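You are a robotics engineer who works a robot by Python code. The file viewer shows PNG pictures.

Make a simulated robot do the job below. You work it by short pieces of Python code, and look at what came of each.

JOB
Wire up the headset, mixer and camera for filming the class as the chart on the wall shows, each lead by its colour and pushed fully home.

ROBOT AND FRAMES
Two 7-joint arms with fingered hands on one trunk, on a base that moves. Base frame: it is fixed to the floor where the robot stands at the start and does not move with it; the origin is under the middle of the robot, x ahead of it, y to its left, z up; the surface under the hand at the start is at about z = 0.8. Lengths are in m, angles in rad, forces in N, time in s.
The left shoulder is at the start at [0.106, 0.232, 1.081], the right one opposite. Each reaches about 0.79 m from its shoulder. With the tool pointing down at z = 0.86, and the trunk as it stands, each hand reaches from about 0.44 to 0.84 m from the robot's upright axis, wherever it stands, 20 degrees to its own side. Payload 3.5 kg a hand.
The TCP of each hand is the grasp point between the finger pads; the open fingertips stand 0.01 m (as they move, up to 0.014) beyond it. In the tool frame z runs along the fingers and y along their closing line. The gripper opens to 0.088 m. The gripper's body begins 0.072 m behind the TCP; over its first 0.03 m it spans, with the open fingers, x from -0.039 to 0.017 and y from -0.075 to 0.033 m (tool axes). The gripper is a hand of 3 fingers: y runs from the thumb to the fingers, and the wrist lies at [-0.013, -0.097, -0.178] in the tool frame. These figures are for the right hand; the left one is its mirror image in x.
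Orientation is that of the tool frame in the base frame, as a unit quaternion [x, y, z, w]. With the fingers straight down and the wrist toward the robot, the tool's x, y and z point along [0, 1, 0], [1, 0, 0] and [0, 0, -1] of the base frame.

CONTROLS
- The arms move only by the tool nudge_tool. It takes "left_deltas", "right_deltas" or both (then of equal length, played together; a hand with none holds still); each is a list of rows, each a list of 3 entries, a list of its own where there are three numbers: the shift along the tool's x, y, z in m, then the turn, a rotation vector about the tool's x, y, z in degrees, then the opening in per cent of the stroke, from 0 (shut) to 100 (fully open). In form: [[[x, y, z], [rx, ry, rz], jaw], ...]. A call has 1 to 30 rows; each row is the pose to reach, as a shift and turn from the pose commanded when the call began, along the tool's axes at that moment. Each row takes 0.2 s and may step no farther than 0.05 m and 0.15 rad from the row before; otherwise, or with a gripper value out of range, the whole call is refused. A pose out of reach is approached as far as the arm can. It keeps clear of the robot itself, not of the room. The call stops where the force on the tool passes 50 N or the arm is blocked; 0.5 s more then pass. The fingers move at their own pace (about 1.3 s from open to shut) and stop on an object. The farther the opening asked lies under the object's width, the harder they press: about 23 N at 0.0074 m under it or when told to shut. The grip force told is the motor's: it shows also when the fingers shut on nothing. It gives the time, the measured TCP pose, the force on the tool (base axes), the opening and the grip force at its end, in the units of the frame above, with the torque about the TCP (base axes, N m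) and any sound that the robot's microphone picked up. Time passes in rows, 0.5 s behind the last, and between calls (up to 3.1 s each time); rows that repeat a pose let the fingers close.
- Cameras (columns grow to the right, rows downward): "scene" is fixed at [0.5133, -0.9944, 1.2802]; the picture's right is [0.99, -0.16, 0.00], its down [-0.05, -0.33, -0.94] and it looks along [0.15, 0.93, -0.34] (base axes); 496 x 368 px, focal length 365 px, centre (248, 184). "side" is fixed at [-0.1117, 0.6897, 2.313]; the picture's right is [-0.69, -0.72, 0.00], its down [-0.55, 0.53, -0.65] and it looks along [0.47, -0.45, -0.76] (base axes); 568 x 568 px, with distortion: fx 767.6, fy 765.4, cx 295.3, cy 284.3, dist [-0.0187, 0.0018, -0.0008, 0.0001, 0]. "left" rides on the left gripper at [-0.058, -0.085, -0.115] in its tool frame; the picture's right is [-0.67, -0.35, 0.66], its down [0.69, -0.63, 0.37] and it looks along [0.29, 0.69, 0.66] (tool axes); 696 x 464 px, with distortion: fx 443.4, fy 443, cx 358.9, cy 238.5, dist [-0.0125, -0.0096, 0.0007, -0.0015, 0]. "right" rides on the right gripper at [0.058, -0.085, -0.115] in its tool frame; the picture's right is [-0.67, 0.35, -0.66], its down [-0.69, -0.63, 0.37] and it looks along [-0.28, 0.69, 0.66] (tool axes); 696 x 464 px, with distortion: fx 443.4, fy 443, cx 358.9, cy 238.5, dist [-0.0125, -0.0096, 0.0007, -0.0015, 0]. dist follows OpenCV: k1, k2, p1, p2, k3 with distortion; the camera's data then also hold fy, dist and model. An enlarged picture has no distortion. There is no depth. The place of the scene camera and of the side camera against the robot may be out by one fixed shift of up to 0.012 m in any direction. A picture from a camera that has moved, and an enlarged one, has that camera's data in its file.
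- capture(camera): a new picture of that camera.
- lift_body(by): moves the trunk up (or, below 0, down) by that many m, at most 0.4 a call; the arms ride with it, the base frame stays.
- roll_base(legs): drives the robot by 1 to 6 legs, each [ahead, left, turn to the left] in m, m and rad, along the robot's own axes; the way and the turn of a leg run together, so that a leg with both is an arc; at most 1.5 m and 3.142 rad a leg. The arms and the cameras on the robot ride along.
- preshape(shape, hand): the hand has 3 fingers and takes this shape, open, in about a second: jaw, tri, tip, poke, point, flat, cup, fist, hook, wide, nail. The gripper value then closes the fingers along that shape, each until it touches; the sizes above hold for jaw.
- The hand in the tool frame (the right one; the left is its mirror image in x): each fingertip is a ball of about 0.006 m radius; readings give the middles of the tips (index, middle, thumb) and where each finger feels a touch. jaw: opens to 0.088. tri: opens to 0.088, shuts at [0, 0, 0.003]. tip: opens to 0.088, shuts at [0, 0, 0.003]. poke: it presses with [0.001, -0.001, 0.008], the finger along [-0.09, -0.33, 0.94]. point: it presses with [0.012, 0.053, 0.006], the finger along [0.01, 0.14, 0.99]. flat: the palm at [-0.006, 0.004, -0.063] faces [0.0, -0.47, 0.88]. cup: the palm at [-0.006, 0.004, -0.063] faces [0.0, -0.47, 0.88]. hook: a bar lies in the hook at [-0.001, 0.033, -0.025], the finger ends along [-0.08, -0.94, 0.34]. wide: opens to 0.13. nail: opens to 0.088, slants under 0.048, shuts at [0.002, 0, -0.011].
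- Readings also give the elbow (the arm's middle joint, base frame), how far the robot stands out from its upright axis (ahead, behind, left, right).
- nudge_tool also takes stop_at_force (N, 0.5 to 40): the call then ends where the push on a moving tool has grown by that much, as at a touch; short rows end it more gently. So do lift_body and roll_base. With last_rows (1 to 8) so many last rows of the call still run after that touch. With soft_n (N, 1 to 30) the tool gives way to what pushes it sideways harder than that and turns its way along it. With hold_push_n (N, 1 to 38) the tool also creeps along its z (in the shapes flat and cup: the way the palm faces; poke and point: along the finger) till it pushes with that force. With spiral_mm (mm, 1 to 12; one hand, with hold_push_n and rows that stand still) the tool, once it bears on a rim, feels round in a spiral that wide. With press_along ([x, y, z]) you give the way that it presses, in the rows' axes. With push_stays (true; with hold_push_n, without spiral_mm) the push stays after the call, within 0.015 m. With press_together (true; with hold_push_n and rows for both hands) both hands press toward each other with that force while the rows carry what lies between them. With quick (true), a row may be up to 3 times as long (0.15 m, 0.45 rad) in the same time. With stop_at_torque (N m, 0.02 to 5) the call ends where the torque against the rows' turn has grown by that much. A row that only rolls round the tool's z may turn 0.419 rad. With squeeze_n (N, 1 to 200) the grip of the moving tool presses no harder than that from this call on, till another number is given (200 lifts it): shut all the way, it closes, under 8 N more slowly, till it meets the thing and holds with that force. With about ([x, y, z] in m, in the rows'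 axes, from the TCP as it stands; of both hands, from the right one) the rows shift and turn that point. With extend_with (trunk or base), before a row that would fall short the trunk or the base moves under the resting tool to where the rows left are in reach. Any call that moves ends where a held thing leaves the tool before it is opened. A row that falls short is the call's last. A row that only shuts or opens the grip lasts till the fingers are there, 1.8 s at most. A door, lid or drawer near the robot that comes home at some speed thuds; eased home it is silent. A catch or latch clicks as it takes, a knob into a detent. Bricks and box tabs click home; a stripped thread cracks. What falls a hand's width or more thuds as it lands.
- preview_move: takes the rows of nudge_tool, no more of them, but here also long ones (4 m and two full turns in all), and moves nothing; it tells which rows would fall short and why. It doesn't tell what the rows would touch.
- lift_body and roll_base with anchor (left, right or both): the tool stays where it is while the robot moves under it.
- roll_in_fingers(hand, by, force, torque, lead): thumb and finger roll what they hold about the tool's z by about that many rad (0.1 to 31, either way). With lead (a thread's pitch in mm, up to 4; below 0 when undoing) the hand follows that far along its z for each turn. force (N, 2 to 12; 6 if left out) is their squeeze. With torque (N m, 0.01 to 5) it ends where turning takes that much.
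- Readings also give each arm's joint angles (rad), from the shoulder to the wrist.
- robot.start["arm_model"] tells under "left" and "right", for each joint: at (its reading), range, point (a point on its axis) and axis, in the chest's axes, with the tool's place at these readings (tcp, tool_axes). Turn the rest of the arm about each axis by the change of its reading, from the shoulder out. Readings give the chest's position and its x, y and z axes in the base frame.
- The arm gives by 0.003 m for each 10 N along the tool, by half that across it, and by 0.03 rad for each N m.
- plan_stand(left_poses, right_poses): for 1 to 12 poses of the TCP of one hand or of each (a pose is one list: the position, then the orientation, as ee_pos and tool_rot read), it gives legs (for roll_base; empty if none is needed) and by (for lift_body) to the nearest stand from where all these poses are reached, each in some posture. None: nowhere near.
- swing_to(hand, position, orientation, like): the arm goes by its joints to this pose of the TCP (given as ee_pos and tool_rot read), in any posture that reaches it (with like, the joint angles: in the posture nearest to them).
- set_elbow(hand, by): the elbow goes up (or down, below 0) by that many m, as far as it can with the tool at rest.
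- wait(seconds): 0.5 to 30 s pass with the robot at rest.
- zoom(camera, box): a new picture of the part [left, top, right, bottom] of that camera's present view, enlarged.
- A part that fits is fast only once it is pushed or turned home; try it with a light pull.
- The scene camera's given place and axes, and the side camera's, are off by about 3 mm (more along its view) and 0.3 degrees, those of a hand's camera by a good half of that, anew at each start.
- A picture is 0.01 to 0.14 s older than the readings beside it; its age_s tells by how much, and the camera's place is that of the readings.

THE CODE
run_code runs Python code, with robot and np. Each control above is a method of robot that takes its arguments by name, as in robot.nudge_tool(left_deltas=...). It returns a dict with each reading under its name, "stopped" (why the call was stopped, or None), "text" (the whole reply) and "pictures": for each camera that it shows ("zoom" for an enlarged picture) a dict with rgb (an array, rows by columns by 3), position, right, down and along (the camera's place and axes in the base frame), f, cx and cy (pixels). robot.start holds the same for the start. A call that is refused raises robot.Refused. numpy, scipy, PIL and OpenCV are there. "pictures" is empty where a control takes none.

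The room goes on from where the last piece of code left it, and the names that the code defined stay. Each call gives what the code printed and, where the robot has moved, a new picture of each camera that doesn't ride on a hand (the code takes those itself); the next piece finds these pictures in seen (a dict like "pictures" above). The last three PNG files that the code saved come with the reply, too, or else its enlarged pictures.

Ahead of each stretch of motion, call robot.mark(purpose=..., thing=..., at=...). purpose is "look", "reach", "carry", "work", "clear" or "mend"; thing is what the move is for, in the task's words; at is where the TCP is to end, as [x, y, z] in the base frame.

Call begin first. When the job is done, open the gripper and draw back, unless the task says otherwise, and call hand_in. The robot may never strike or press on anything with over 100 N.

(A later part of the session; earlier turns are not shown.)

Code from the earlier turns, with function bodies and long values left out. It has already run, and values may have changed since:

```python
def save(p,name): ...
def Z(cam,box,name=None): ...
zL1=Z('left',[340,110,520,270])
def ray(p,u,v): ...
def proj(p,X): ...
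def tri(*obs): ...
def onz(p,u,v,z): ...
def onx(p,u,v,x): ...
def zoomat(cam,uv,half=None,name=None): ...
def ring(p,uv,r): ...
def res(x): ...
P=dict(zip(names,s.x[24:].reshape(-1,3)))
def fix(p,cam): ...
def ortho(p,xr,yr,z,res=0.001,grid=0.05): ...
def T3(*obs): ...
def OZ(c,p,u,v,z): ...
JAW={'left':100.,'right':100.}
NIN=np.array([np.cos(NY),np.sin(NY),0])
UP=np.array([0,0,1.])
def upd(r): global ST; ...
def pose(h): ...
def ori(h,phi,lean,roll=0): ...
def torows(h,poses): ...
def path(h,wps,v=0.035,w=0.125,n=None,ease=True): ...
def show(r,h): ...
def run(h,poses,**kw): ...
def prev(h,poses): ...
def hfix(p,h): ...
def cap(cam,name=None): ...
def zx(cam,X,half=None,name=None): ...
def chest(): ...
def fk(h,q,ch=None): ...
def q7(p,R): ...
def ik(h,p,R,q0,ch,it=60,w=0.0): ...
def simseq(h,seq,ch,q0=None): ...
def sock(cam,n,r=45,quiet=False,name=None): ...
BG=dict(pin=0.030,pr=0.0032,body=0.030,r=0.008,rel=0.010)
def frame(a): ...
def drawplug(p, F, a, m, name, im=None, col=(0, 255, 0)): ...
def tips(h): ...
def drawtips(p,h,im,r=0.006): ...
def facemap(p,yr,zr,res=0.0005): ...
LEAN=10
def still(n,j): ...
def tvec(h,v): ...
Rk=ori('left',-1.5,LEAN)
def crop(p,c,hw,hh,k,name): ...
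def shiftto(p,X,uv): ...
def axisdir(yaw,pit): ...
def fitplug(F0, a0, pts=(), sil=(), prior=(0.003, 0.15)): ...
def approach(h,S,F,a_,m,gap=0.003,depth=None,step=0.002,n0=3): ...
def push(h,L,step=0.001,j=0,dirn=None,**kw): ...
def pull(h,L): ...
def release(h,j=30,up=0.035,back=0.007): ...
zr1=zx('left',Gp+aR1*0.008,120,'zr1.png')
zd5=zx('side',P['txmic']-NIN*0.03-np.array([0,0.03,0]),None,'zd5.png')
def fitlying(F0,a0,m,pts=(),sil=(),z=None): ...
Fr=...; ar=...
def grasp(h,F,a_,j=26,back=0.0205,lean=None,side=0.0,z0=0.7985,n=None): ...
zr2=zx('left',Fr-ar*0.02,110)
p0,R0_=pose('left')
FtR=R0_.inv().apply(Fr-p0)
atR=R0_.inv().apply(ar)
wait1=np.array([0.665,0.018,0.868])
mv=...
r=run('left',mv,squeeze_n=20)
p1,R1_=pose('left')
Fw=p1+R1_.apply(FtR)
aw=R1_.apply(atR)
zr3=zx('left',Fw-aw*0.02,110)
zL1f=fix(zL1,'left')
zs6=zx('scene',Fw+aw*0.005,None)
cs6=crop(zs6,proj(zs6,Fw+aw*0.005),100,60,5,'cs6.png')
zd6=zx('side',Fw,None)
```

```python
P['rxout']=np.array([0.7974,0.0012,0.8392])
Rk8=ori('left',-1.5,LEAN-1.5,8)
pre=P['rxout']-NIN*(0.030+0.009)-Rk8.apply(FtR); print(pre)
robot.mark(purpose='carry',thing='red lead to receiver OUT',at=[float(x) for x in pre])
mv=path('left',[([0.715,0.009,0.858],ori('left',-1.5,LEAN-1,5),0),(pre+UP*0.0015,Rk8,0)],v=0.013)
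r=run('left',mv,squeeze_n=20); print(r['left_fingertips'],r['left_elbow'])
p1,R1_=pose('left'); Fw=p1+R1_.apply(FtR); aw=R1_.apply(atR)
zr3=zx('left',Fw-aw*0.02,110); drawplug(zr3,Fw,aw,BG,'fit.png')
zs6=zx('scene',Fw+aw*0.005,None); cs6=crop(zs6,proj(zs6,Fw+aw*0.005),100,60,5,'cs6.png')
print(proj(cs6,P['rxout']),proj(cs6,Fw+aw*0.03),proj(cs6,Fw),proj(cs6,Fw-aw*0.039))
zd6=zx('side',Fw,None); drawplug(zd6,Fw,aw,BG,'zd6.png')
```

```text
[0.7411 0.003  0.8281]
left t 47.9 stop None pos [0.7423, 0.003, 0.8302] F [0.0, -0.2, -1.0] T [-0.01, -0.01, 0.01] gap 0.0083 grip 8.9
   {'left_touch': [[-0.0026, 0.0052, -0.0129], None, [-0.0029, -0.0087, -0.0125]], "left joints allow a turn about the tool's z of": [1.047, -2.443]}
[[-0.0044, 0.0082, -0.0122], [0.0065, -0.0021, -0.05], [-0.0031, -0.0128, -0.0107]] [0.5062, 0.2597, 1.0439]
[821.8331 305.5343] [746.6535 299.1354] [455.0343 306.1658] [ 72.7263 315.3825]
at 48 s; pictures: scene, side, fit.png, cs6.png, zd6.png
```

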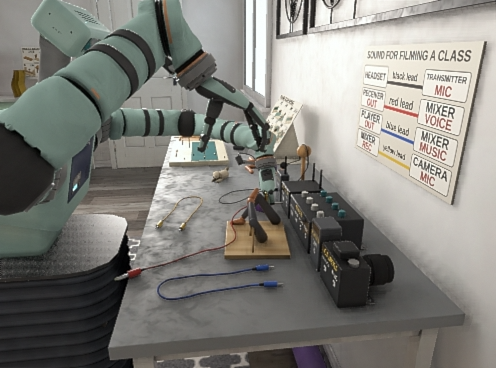

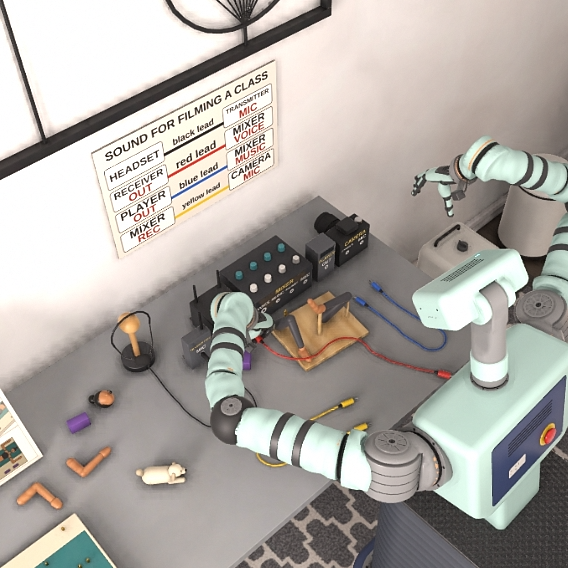

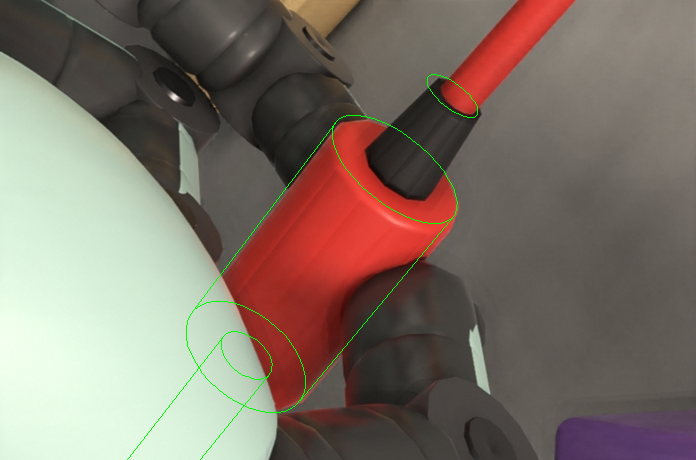

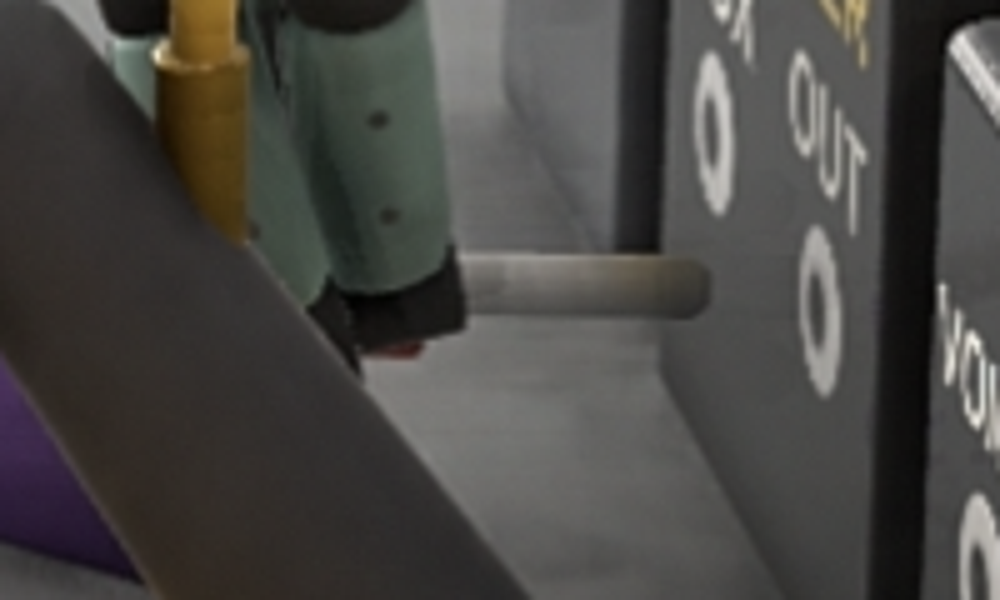

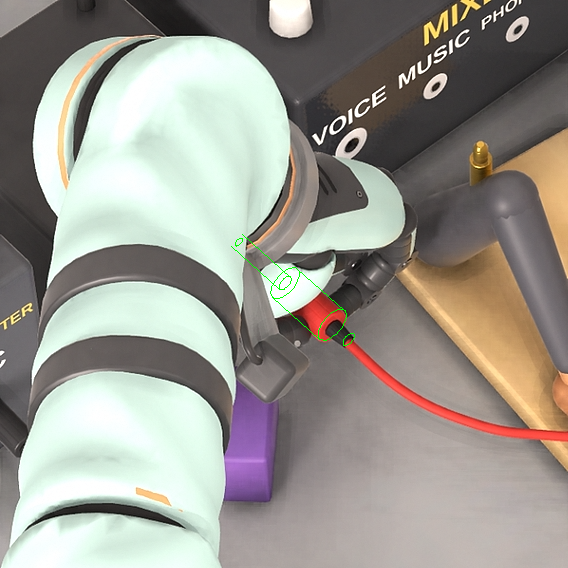

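```python
c6=shiftto(cs6,P['rxout'],(820,311))
cc,_,dd=ring(zd6,proj(zd6,P['voice']),24); cm,_,_=ring(zd6,proj(zd6,P['music']),20); print(cc,proj(zd6,P['voice']),cm,proj(zd6,P['music']))
d6=shiftto(zd6,P['music']+UP*0.0006,cm)
Ff,af=fitplug(Fw,aw,[(c6,711,288,0.030,.0003),(zr3,459,97,-0.039,.0003),(d6,348,342,-0.039,.0007)],[(zr3,336,128,.0075,.0002),(zr3,222,275,.0075,.0002),(zr3,455,218,.0075,.0002),(zr3,303,398,.0075,.0003),(c6,480,253,.0032,.0002),(c6,480,314,.0032,.0002),(c6,680,257,.0032,.0002),(c6,680,319,.0032,.0002)])
drawplug(zr3,Ff,af,BG,'fit.png'); drawplug(c6,Ff,af,BG,'c4.png')
print('tip-socket',(Ff+af*0.030-P['rxout'])*1000, 'in tool',R1_.inv().apply(Ff-p1),R1_.inv().apply(af))
```

```text
[355.9869 149.1054] [350.7269 144.4896] [434.8386  85.5699] [434.9888  85.7491]
F [0.7568 0.0042 0.8438] yaw -3.1 pitch -3.8 res [ 0.3  0.4  1.1  0.6 -0.9  0.9 -0.6  0.1 -0.4 -1.7 -0.6 -1.9 -1.2 -0.7 -0.7 -0.4 -0.3 -0.9  0.9  1.1 -0.2 -0.2]
tip-socket [-10.7345   1.356    2.6415] in tool [ 0.0162 -0.0036 -0.011 ] [0.9778 0.0315 0.2069]
at 48 s; pictures: fit.png, c4.png
```

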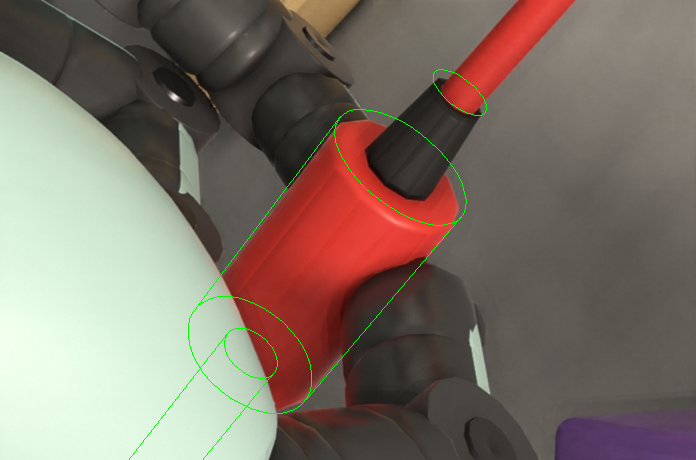

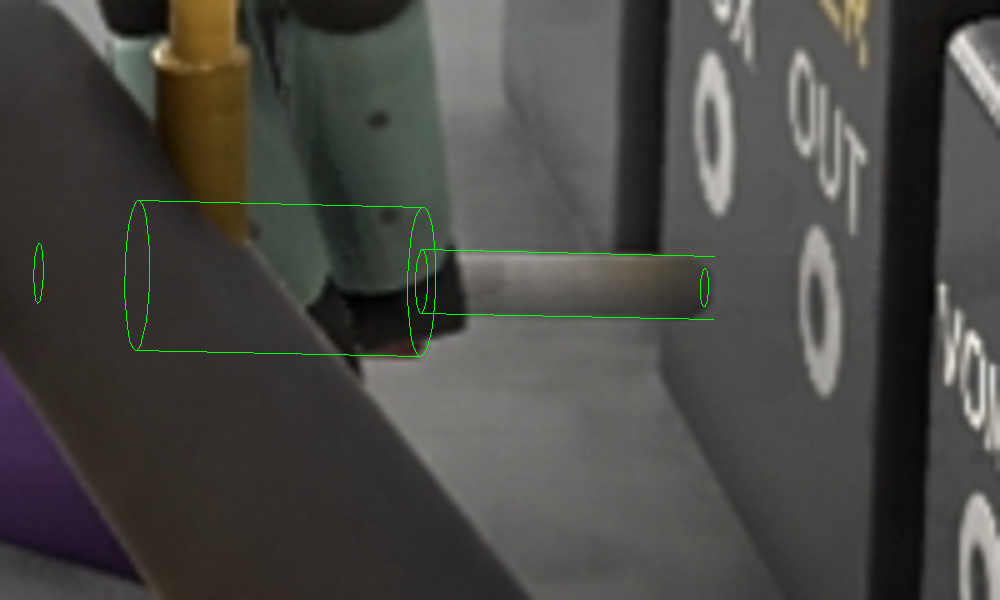

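```python
pp,home=approach('left',P['rxout'],Ff,af,BG,gap=0.004,step=0.002,depth=0.028)
robot.mark(purpose='work',thing='red lead into receiver OUT',at=[float(x) for x in home])
r=run('left',pp,stop_at_force=4,squeeze_n=22); print('short of home',(home-pose('left')[0])@NIN,home,r['left_fingertips'])
zs6=zx('scene',P['rxout']-NIN*0.02,None); cs6=crop(zs6,proj(zs6,P['rxout']-NIN*0.025),100,60,5,'cs6.png')
p1,R1_=pose('left'); zr3=zx('left',p1+UP*0.008,110,'zr3.png')
```

```text
left t 51.0 stop stopped in row 13 (left hand): the force on the tool changed by as much as was asked; the commanded pose now lies on the row's line, as far along as the tool got pos [0.7669, 0.0011, 0.8243] F [1.0, 2.0, 0.7] T [-0.01, 0.03, 0.06] gap 0.0077 grip 14.6
   {'left_touch': [[-0.0062, 0.0056, -0.012], None, [-0.0036, -0.0076, -0.0124]], "left joints allow a turn about the tool's z of": [0.873, -3.316], 'stopped in row 13 (left hand)': "the force on the tool changed by as much as was asked; the commanded pose now lies on the row's line, as far along as the tool got"}
short of home 0.01702990105155045 [ 0.7839 -0.0004  0.8247] [[-0.0067, 0.0079, -0.011], [0.0065, -0.0021, -0.05], [-0.0038, -0.0122, -0.0124]]
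at 51 s; pictures: scene, side, cs6.png, zr3.png
```

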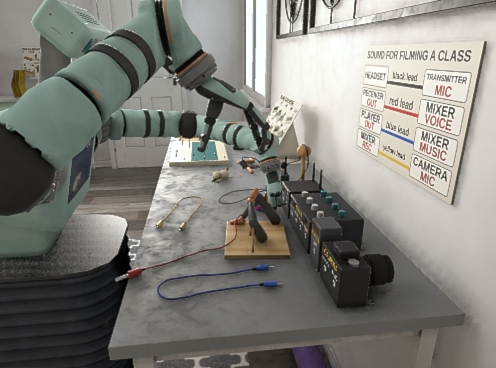

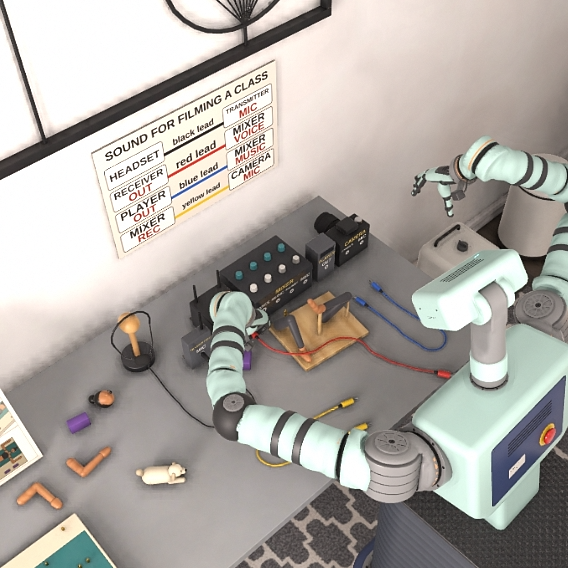

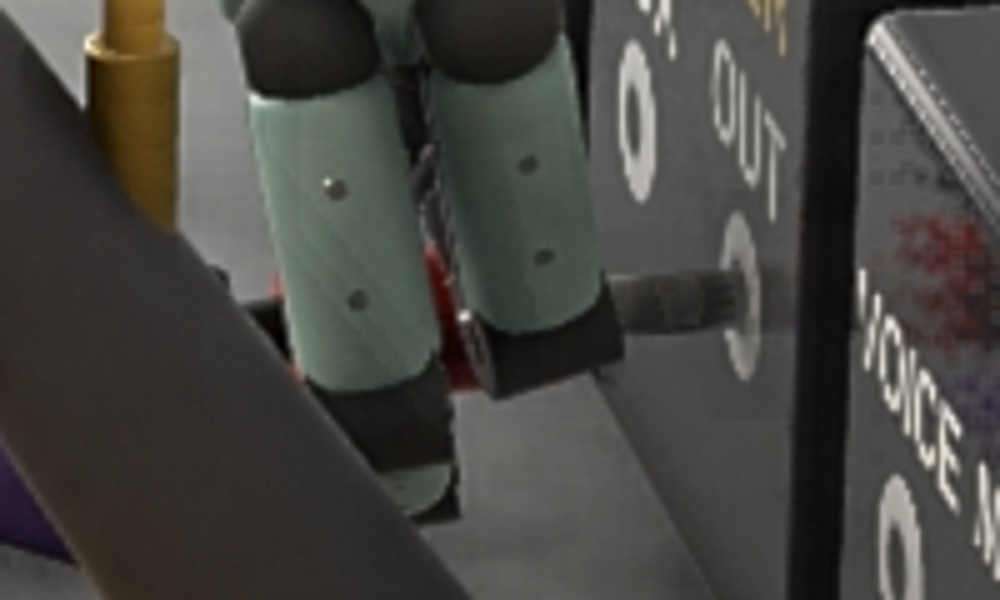

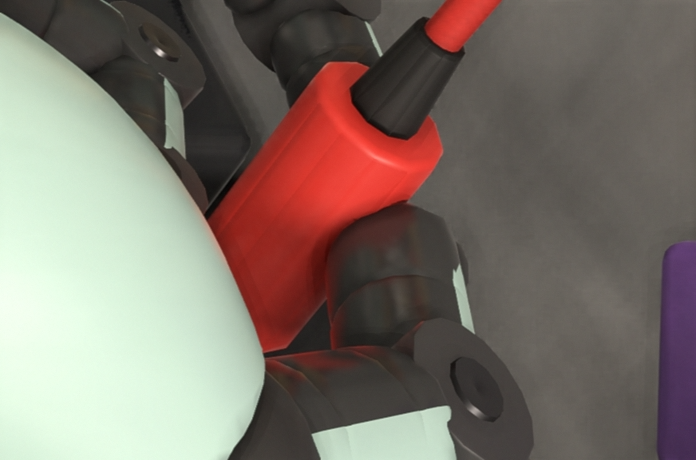

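```python
d=NIN+np.array([0,0.03,0.01])
r=push('left',0.025,step=0.0014,dirn=d,stop_at_force=13,squeeze_n=24); print('short of home',(home-pose('left')[0])@NIN,r['left_fingertips'])
zs6=zx('scene',P['rxout']-NIN*0.02,None); cs6=crop(zs6,proj(zs6,P['rxout']-NIN*0.025),100,60,5,'cs6.png')
p1,R1_=pose('left'); zr3=zx('left',p1+UP*0.008,110,'zr3.png')
```

```text
left t 54.1 stop stopped in row 13 (left hand): the force on the tool changed by as much as was asked; the commanded pose now lies on the row's line, as far along as the tool got pos [0.7789, 0.001, 0.821] F [-2.3, 2.9, -3.7] T [-0.06, -0.07, -0.01] gap 0.0 grip 23.2
   {'left_touch': [None, [0.0053, 0.0015, -0.0265], None], "left joints allow a turn about the tool's z of": [0.698, -2.618], 'stopped in row 13 (left hand)': "the force on the tool changed by as much as was asked; the commanded pose now lies on the row's line, as far along as the tool got"}
short of home 0.00503124887074557 [[-0.0029, 0.0014, -0.0101], [0.0065, -0.0021, -0.05], [-0.0039, -0.0053, -0.011]]
at 54 s; pictures: scene, side, cs6.png, zr3.png
```

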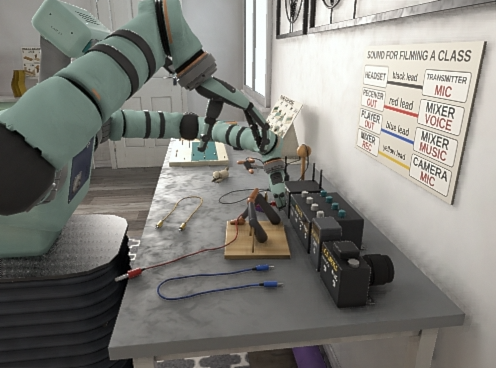

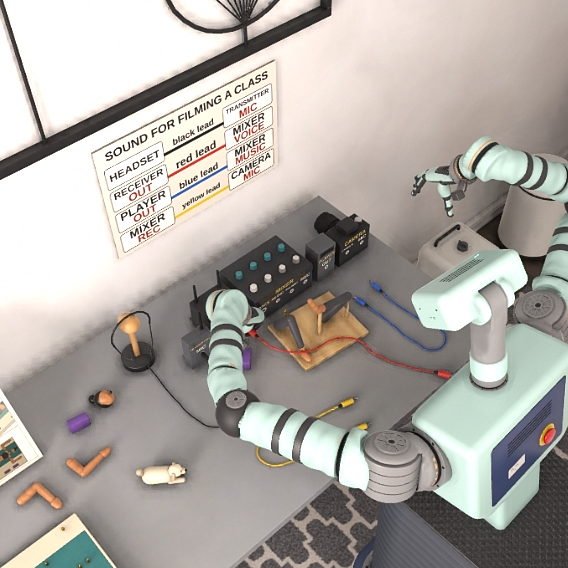

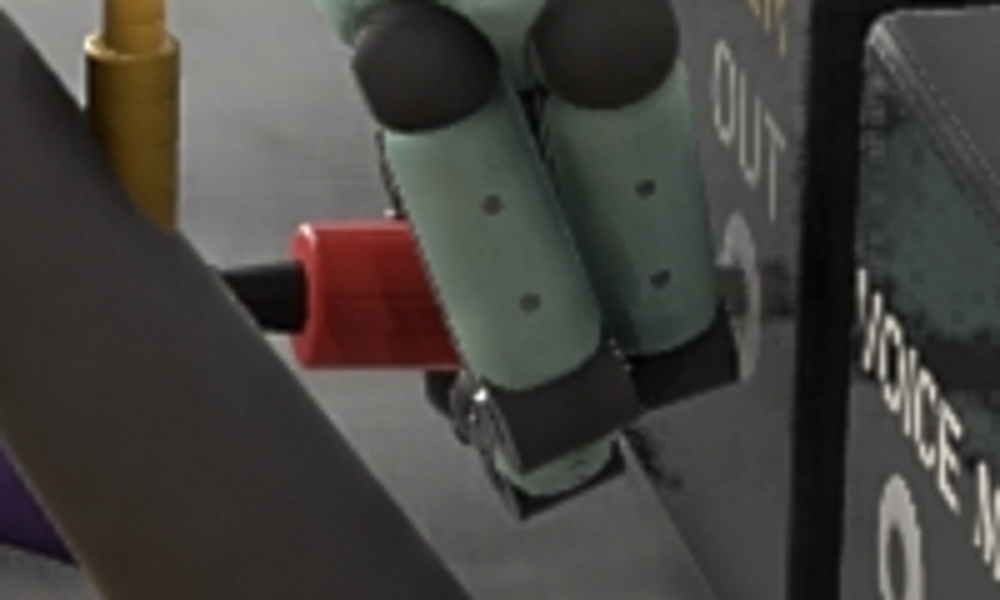

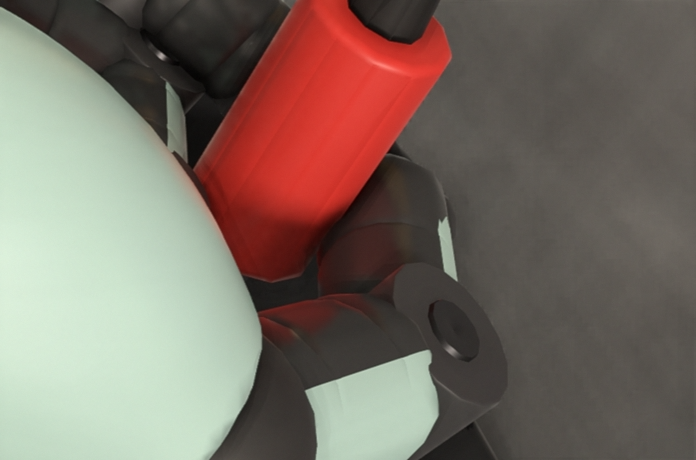

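```python
p0,R0_=pose('left')
PIN_T={'left':np.array([-0.0025,-0.0015,-0.0108]),'right':np.array([0.0025,-0.0015,-0.0108])}
S=P['rxout']; rear=S-NIN*(0.0156+0.029)
Rp=ori('left',-1.5,14,8)
t=rear-NIN*0.0075-Rp.apply(PIN_T['left']); print(p0,t)
robot.mark(purpose='mend',thing='red lead into receiver OUT',at=[float(x) for x in t])
mid=p0+(t-p0)*np.array([0.2,1,0.85])
pp=[(p0,R0_,30)]+[(p,R,30) for p,R,j in path('left',[(mid,Rp,30),(t,Rp,30)],n=5,ease=False)]
r=run('left',pp); print(tips('left'))
zs6=zx('scene',P['rxout']-NIN*0.02,None); cs6=crop(zs6,proj(zs6,P['rxout']-NIN*0.025),100,60,5,'cs6.png')
p1,R1_=pose('left'); zr3=zx('left',p1+UP*0.008,110); drawtips(zr3,'left',drawplug(zr3,S-NIN*0.0156,NIN,BG,None)).save('fit.png')
```

```text
[0.7789 0.001  0.821 ] [0.7504 0.0023 0.8292]
left t 57.4 stop None pos [0.7482, 0.0016, 0.8325] F [0.8, 0.1, 0.5] T [0.01, 0.01, 0.01] gap 0.0268 grip 0.1
   {"left joints allow a turn about the tool's z of": [1.571, -2.618]}
[[ 0.7438 -0.0195  0.8395]
 [ 0.7455 -0.0009  0.8728]
 [ 0.7442  0.0196  0.8453]]
at 57 s; pictures: scene, side, cs6.png, fit.png
```

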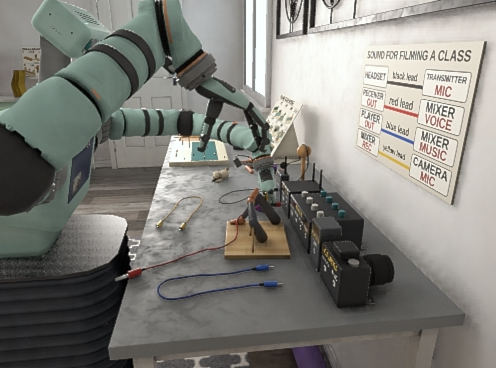

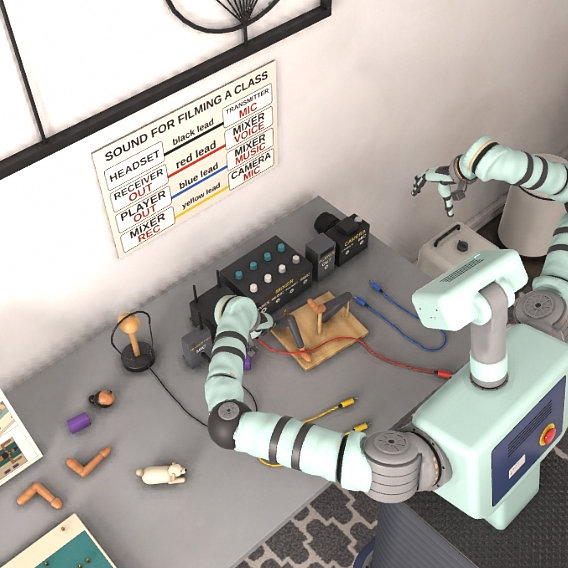

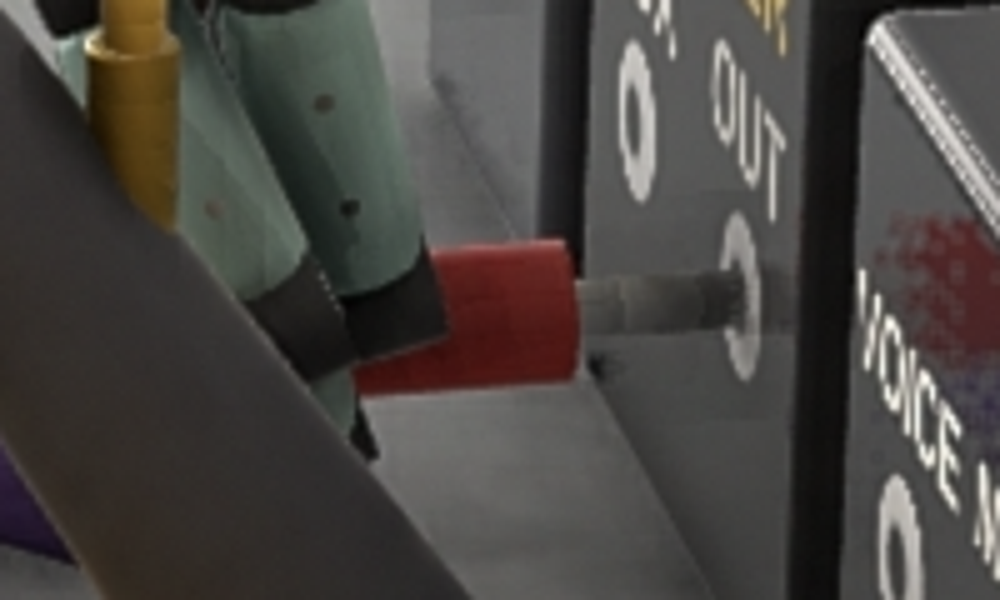

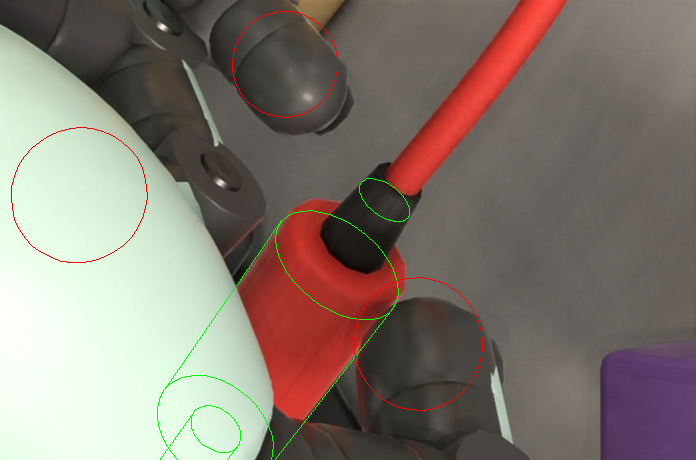

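```python
p0,R0_=pose('left')
t=p0+np.array([0.0002,0.0020,-0.0032])
r=run('left',[(t,R0_,20),(t,R0_,20),(t,R0_,0)],squeeze_n=10); print(tips('left'),r['left_fingertips'])
p1,R1_=pose('left'); zr3=zx('left',p1+UP*0.008,110,'zr3.png')
```

```text
left t 59.8 stop None pos [0.7501, 0.0041, 0.8287] F [1.9, -0.8, -0.9] T [-0.01, 0.03, 0.03] gap 0.003 grip 9.7
   {'left_mean force': [0.17, -0.37, 0.19], 'left_touch': [[-0.0041, 0.0019, -0.011], None, [-0.0018, -0.0044, -0.0116]], 'right_mean force': [0.1, -0.23, 0.02], "left joints allow a turn about the tool's z of": [1.571, -2.618]}
[[ 0.7421 -0.0036  0.8371]
 [ 0.7459  0.0009  0.8729]
 [ 0.7446  0.0109  0.8409]] [[-0.0053, 0.0066, -0.011], [0.0067, -0.0029, -0.0439], [-0.0028, -0.0083, -0.0122]]
at 60 s; pictures: scene, side, zr3.png
```

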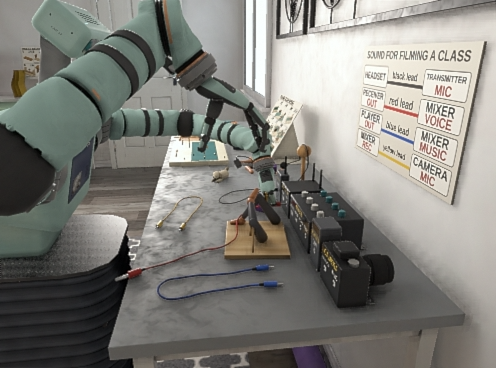

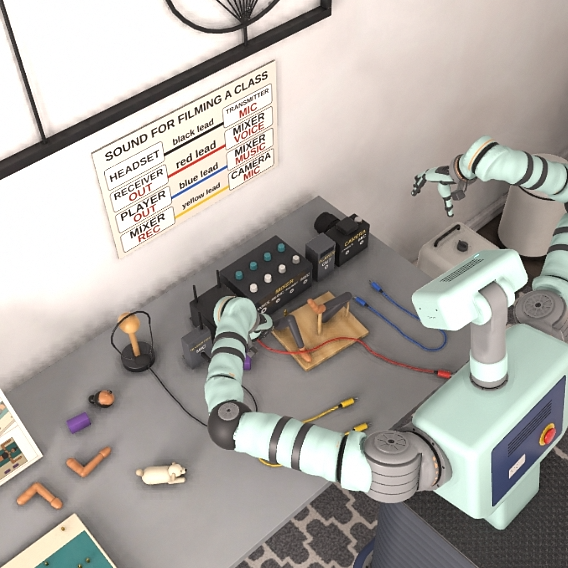

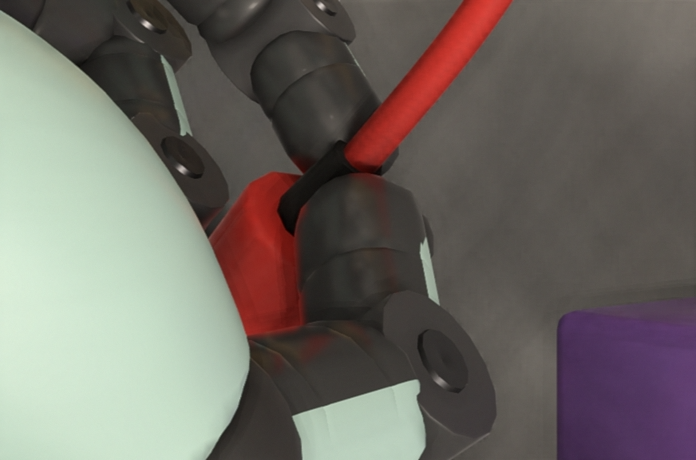

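```python
robot.mark(purpose='work',thing='red lead into receiver OUT',at=[float(x) for x in pose('left')[0]+NIN*0.022])
r=push('left',0.027,step=0.0015,stop_at_force=18,squeeze_n=12); print(r['left_fingertips'])
zs6=zx('scene',P['rxout']-NIN*0.02,None); cs6=crop(zs6,proj(zs6,P['rxout']-NIN*0.025),100,60,5,'cs6.png')
p1,R1_=pose('left'); zr3=zx('left',p1+UP*0.008,110,'zr3.png')
```

```text
left t 63.7 stop None pos [0.7732, 0.0014, 0.8284] F [-13.8, 0.5, -0.2] T [0.01, -0.14, -0.05] gap 0.0026 grip 12.2
   {'left_touch': [[-0.0049, 0.0024, -0.0106], None, [-0.0041, -0.0043, -0.0119]], "left joints allow a turn about the tool's z of": [0.873, -2.618], 'heard': 'snap'}
[[-0.0049, 0.0056, -0.01], [0.0073, -0.0023, -0.0488], [-0.0053, -0.007, -0.0127]]
at 64 s; pictures: scene, side, cs6.png, zr3.png
```

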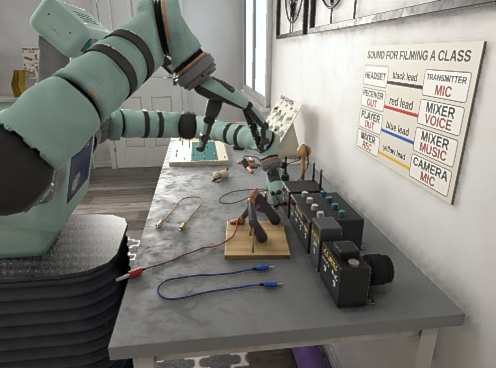

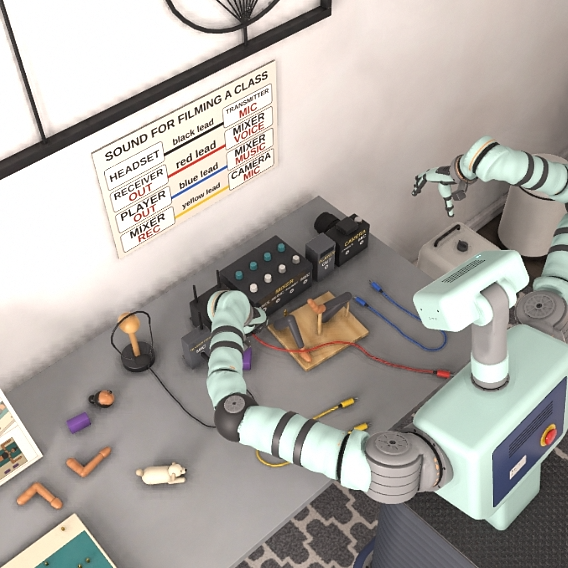

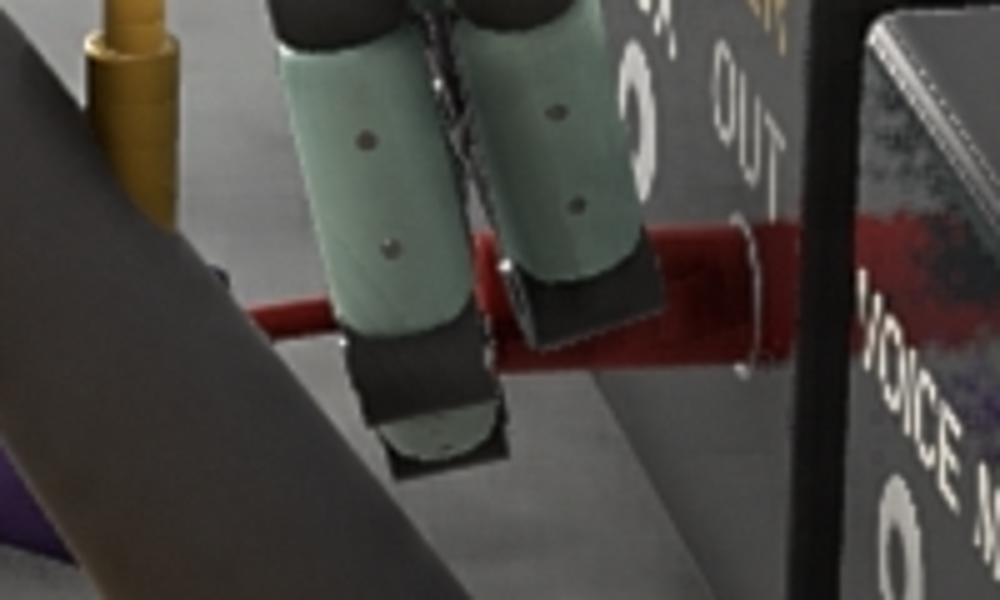

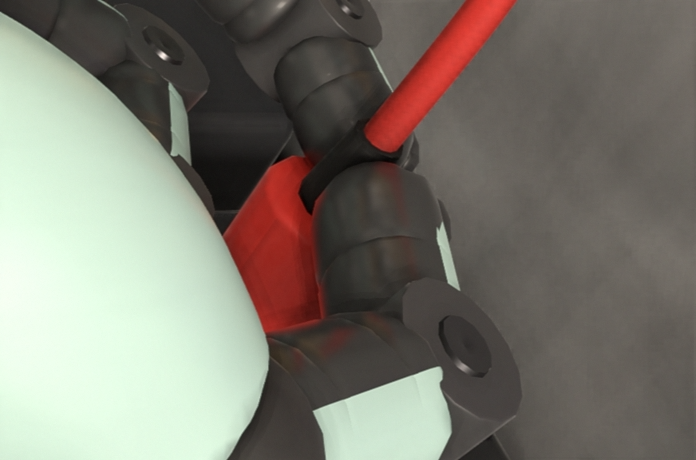

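```python
r=pull('left',0.0085); print(r['left_fingertips'])
zs6=zx('scene',P['rxout']-NIN*0.02,None); cs6=crop(zs6,proj(zs6,P['rxout']-NIN*0.025),100,60,5,'cs6.png')
zo=zx('side',[0.56,-0.15,0.8],115,'zo.png')
ortho(zx('scene',[0.55,-0.2,0.8],110),(0.33,0.8),(-0.42,0.15),0.803,res=0.0007).save('o2.png')
```

```text
left t 65.5 stop None pos [0.7676, 0.0041, 0.8296] F [4.5, -0.1, 0.6] T [-0.01, 0.03, 0.04] gap 0.0015 grip 11.9
   {'left_mean force': [1.82, 0.11, -0.1], 'left_touch': [[-0.0051, 0.0028, -0.0124], None, [-0.002, -0.0032, -0.0135]], 'right_mean force': [-0.15, 0.12, -0.06], "left joints allow a turn about the tool's z of": [1.047, -2.618]}
[[-0.0049, 0.0056, -0.01], [0.0073, -0.0023, -0.0488], [-0.0017, -0.0076, -0.0129]]
at 66 s; pictures: scene, side, cs6.png, zo.png, o2.png
```

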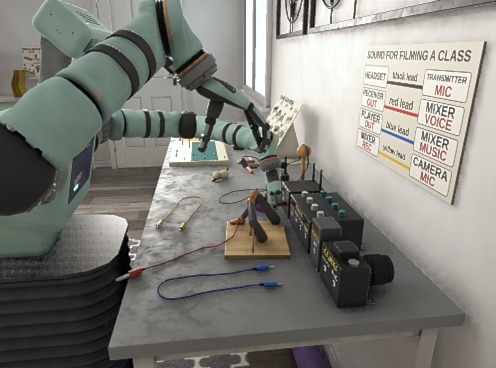

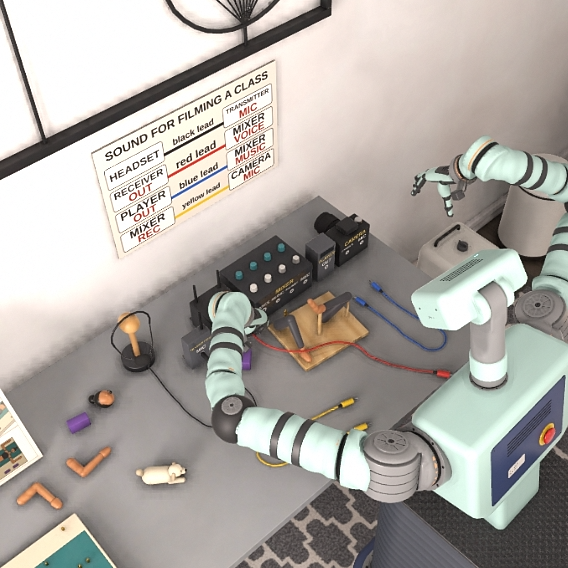

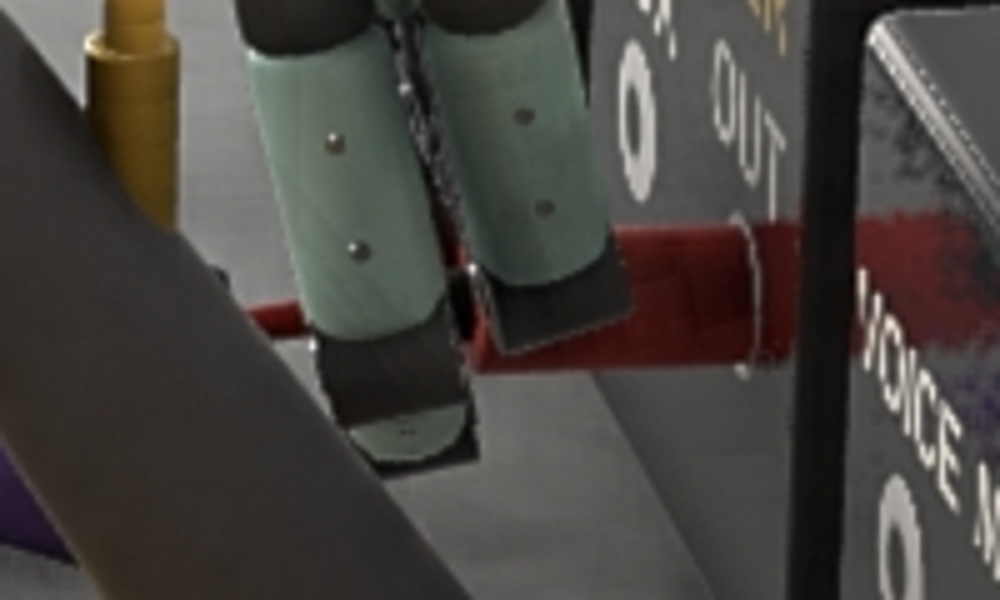

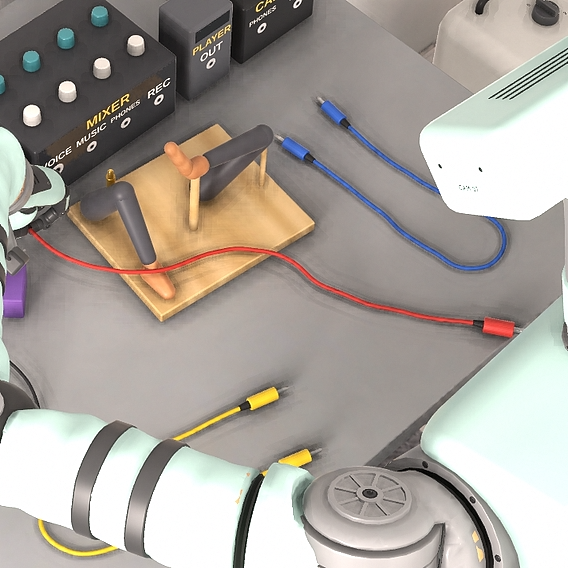

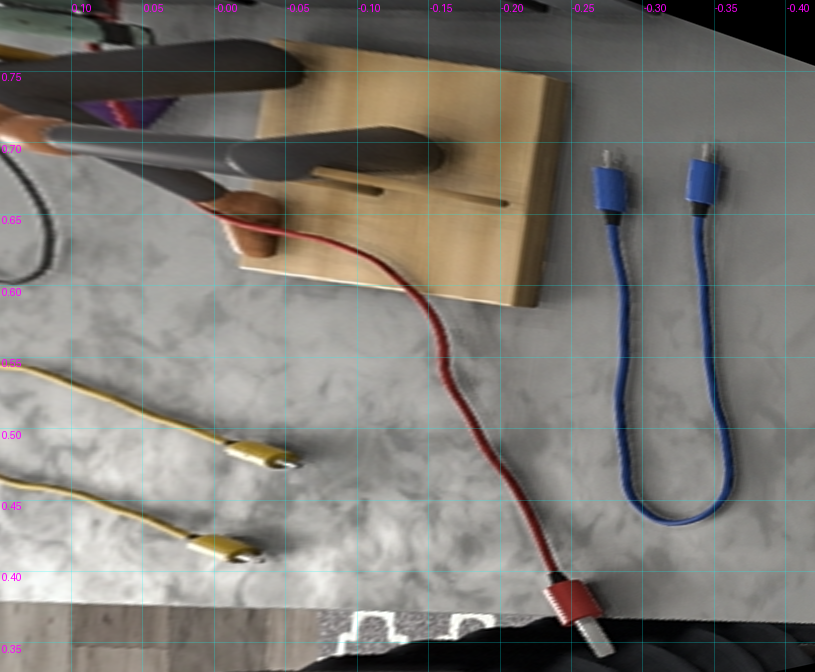

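```python
ze=zx('scene',[0.40,-0.26,0.8],None); ze2=zx('side',[0.39,-0.255,0.8],None,'ze2.png')
F2,a2=fitlying(np.array([0.368,-0.262]),axisdir(np.radians(-158),0),BG,[(ze,70,210,0.030,.0008),(ze,254,157,-0.039,.0008),(zo,473,322,-0.039,.0008),(zo,514,329,0,.0008)])
drawplug(ze,F2,a2,BG,'ze.png'); drawplug(ze2,F2,a2,BG,'ze2.png')
phi2=np.degrees(np.arctan2(a2[1],a2[0])); Rg=ori('left',phi2,LEAN); Gp=F2-a2*0.0205
hov=Gp-Rg.apply(PIN_T['left']); hov[2]=0.835
p0,R0_=pose('left')
wp=[(p0+[-0.007,0,0.035],R0_,30),([0.69,0.005,0.925],ori('left',-14,LEAN),30),([0.56,-0.05,0.955],ori('left',-68,LEAN),30),([0.44,-0.19,0.90],ori('left',-130,LEAN),30),(hov,Rg,30)]
mv=path('left',wp,v=0.035,w=0.13); print(len(mv)); low=hov.copy(); low[2]=0.795
prev('left',mv+[(low,Rg,30)])
simseq('left',[(str(i),p,R) for i,(p,R,j) in enumerate(mv) if i%4==3 or i==len(mv)-1]+[('low',low,Rg)],chest())
```

```text
F [ 0.3675 -0.2649] yaw -152.3 res [ 0.2  1.1  1.7 -4.5 -0.2  0.8  3.3  0.3  0.9 -0.6 -2.1  1.1]
24
left hand would fall short: row 13, 14, 15, 16, 17, 18, 19, 20, 21, 22, 23, 24, 25 (row 13: joint 5 at its end (1 is at the shoulder); short by 0.019 m and 0.122 rad; no clear posture reaches the last pose from here; it does with the base -0.071 m ahead and -0.071 to the left; it does with the tool turned by [-0.227, -0.122, 0.052] rad about the base axes; with extend_with the robot looks for a place from which the rows are in reach)
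left fingertips at the last pose, as now bent (base frame): [[0.385, -0.248, 0.803], [0.384, -0.258, 0.844], [0.388, -0.261, 0.807]]
3        err 0.0001 q [ 1.58  1.01 -1.1   1.53  2.41 -1.38 -0.68] margin 0.45 elbow [0.49 0.3  1.08] wrist [0.7 0.1 1.1]
7        err 0.0001 q [ 1.6   1.   -1.05  1.65  2.69 -1.67 -0.86] margin 0.17 elbow [0.49 0.29 1.08] wrist [0.67 0.07 1.12]
11       err 0.0045 q [ 1.55  0.77 -0.88  1.7   2.85 -2.09 -0.8 ] margin 0.01 elbow [0.52 0.24 1.05] wrist [ 0.64 -0.01  1.13]
15       err 0.0458 q [ 1.76  0.57 -1.15  1.67  2.85 -2.1  -1.12] margin 0.01 elbow [0.54 0.17 1.08] wrist [ 0.6  -0.11  1.12]
19       err 0.0577 q [ 1.94  0.24 -1.37  1.5   2.85 -2.09 -1.48] margin 0.01 elbow [0.53 0.05 1.07] wrist [ 0.53 -0.23  1.08]
23       err 0.0549 q [ 1.86 -0.18 -1.37  1.24  2.85 -2.36 -1.56] margin 0.01 elbow [ 0.48 -0.05  1.04] wrist [ 0.44 -0.33  1.01]
low      err 0.0227 q [ 1.75 -0.23 -1.39  1.19  2.81 -2.38 -1.58] margin 0.05 elbow [ 0.47 -0.05  1.01] wrist [ 0.44 -0.33  0.97]
at 66 s; pictures: scene, side, ze.png, ze2.png
```

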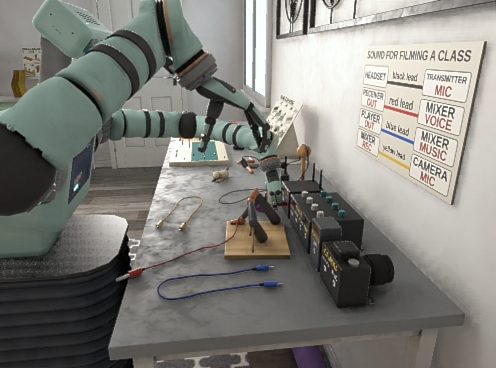

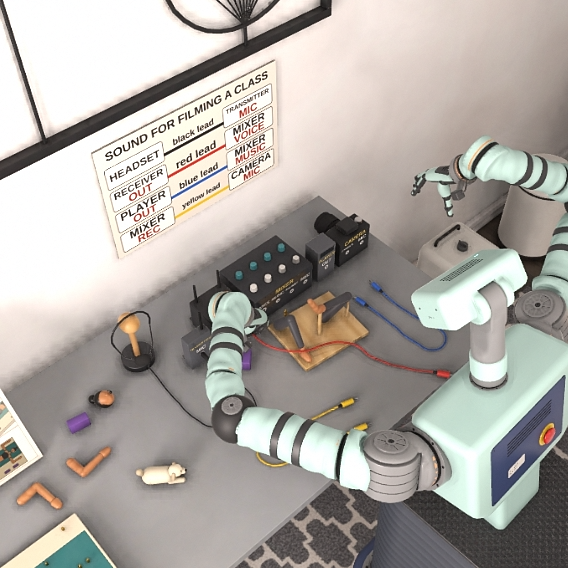

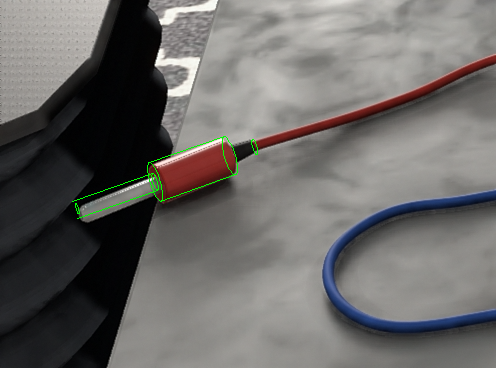

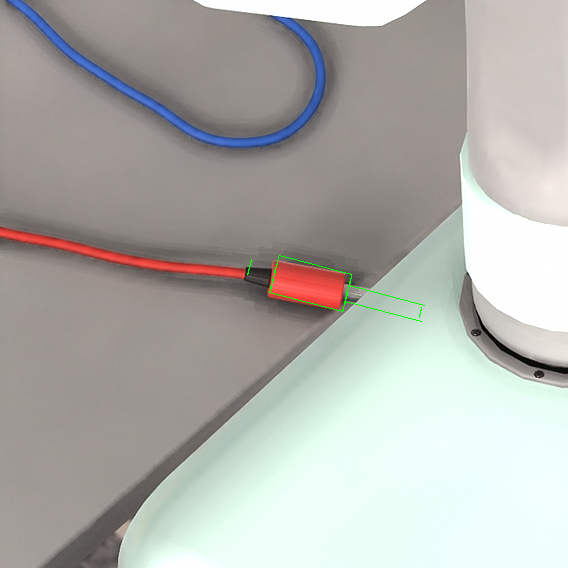

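```python
F2,a2=fitlying(F2,a2,BG,[(ze,80,213,0.030,.0012),(ze,254,147,-0.039,.0012),(ze2,246,274,-0.039,.0006),(ze2,344,293,0,.0006)])
phi2=np.degrees(np.arctan2(a2[1],a2[0])); Rg=ori('right',phi2,LEAN); Gp=F2-a2*0.0205
hov=Gp-Rg.apply(PIN_T['right']); hov[2]=0.835; low=hov.copy(); low[2]=0.795
mv=path('right',[([0.45,-0.30,0.95],ori('right',-128,LEAN*.8),30),(hov,Rg,30)],v=0.035,w=0.13); print(len(mv))
prev('right',mv+[(low,Rg,30)])
simseq('right',[(str(i),p,R) for i,(p,R,j) in enumerate(mv) if i%4==3 or i==len(mv)-1]+[('low',low,Rg)],chest())
print(robot.plan_stand(right_poses=[q7(low,Rg),q7(hov,Rg)])['text'])
Ry=ori('right',-109,LEAN)
print(robot.plan_stand(right_poses=[q7([0.42,-0.008,0.795],Ry)])['text'])
print(robot.plan_stand(right_poses=[q7([0.485,-0.035,0.795],Ry)])['text'])
```

```text
F [ 0.3683 -0.2644] yaw -147.5 res [-0.3 -0.1 -0.1 -1.4 -0.2 -0.   0.2  0.4 -0.2  0.4 -0.2  0.2]
12
right hand would fall short: row 5, 6, 7, 8, 9, 10, 11, 12, 13 (row 5: joint 4 at its end (1 is at the shoulder); short by 0.033 m and 0.087 rad; the last pose is in reach with the trunk moved by 0.1 m; with extend_with the robot looks for a place from which the rows are in reach)
right fingertips at the last pose, as now bent (base frame): [[0.411, -0.296, 0.792], [0.4, -0.305, 0.793], [0.354, -0.215, 0.793]]
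3        err 0.0015 q [ 1.66  1.52 -0.7   2.5   2.52 -2.46  2.6 ] margin 0.01 elbow [ 0.38 -0.59  1.15] wrist [ 0.43 -0.31  1.22]
7        err 0.0920 q [ 2.96  0.78 -2.33  2.5   2.1  -1.28  2.97] margin 0.01 elbow [ 0.36 -0.37  1.36] wrist [ 0.42 -0.2   1.13]
11       err 0.0915 q [ 2.96 -0.08 -2.31  2.5   2.3  -0.51  2.99] margin 0.01 elbow [ 0.34 -0.13  1.28] wrist [ 0.36 -0.15  1.  ]
low      err 0.0431 q [ 2.96 -0.31 -2.33  2.5   2.28 -0.31  2.99] margin 0.01 elbow [ 0.32 -0.08  1.23] wrist [ 0.34 -0.17  0.96]
legs: [[0.0, -0.075, 0.0]]
by: 0.0
legs: []
by: 0.0
legs: []
by: 0.0
at 66 s; pictures: scene, side
```

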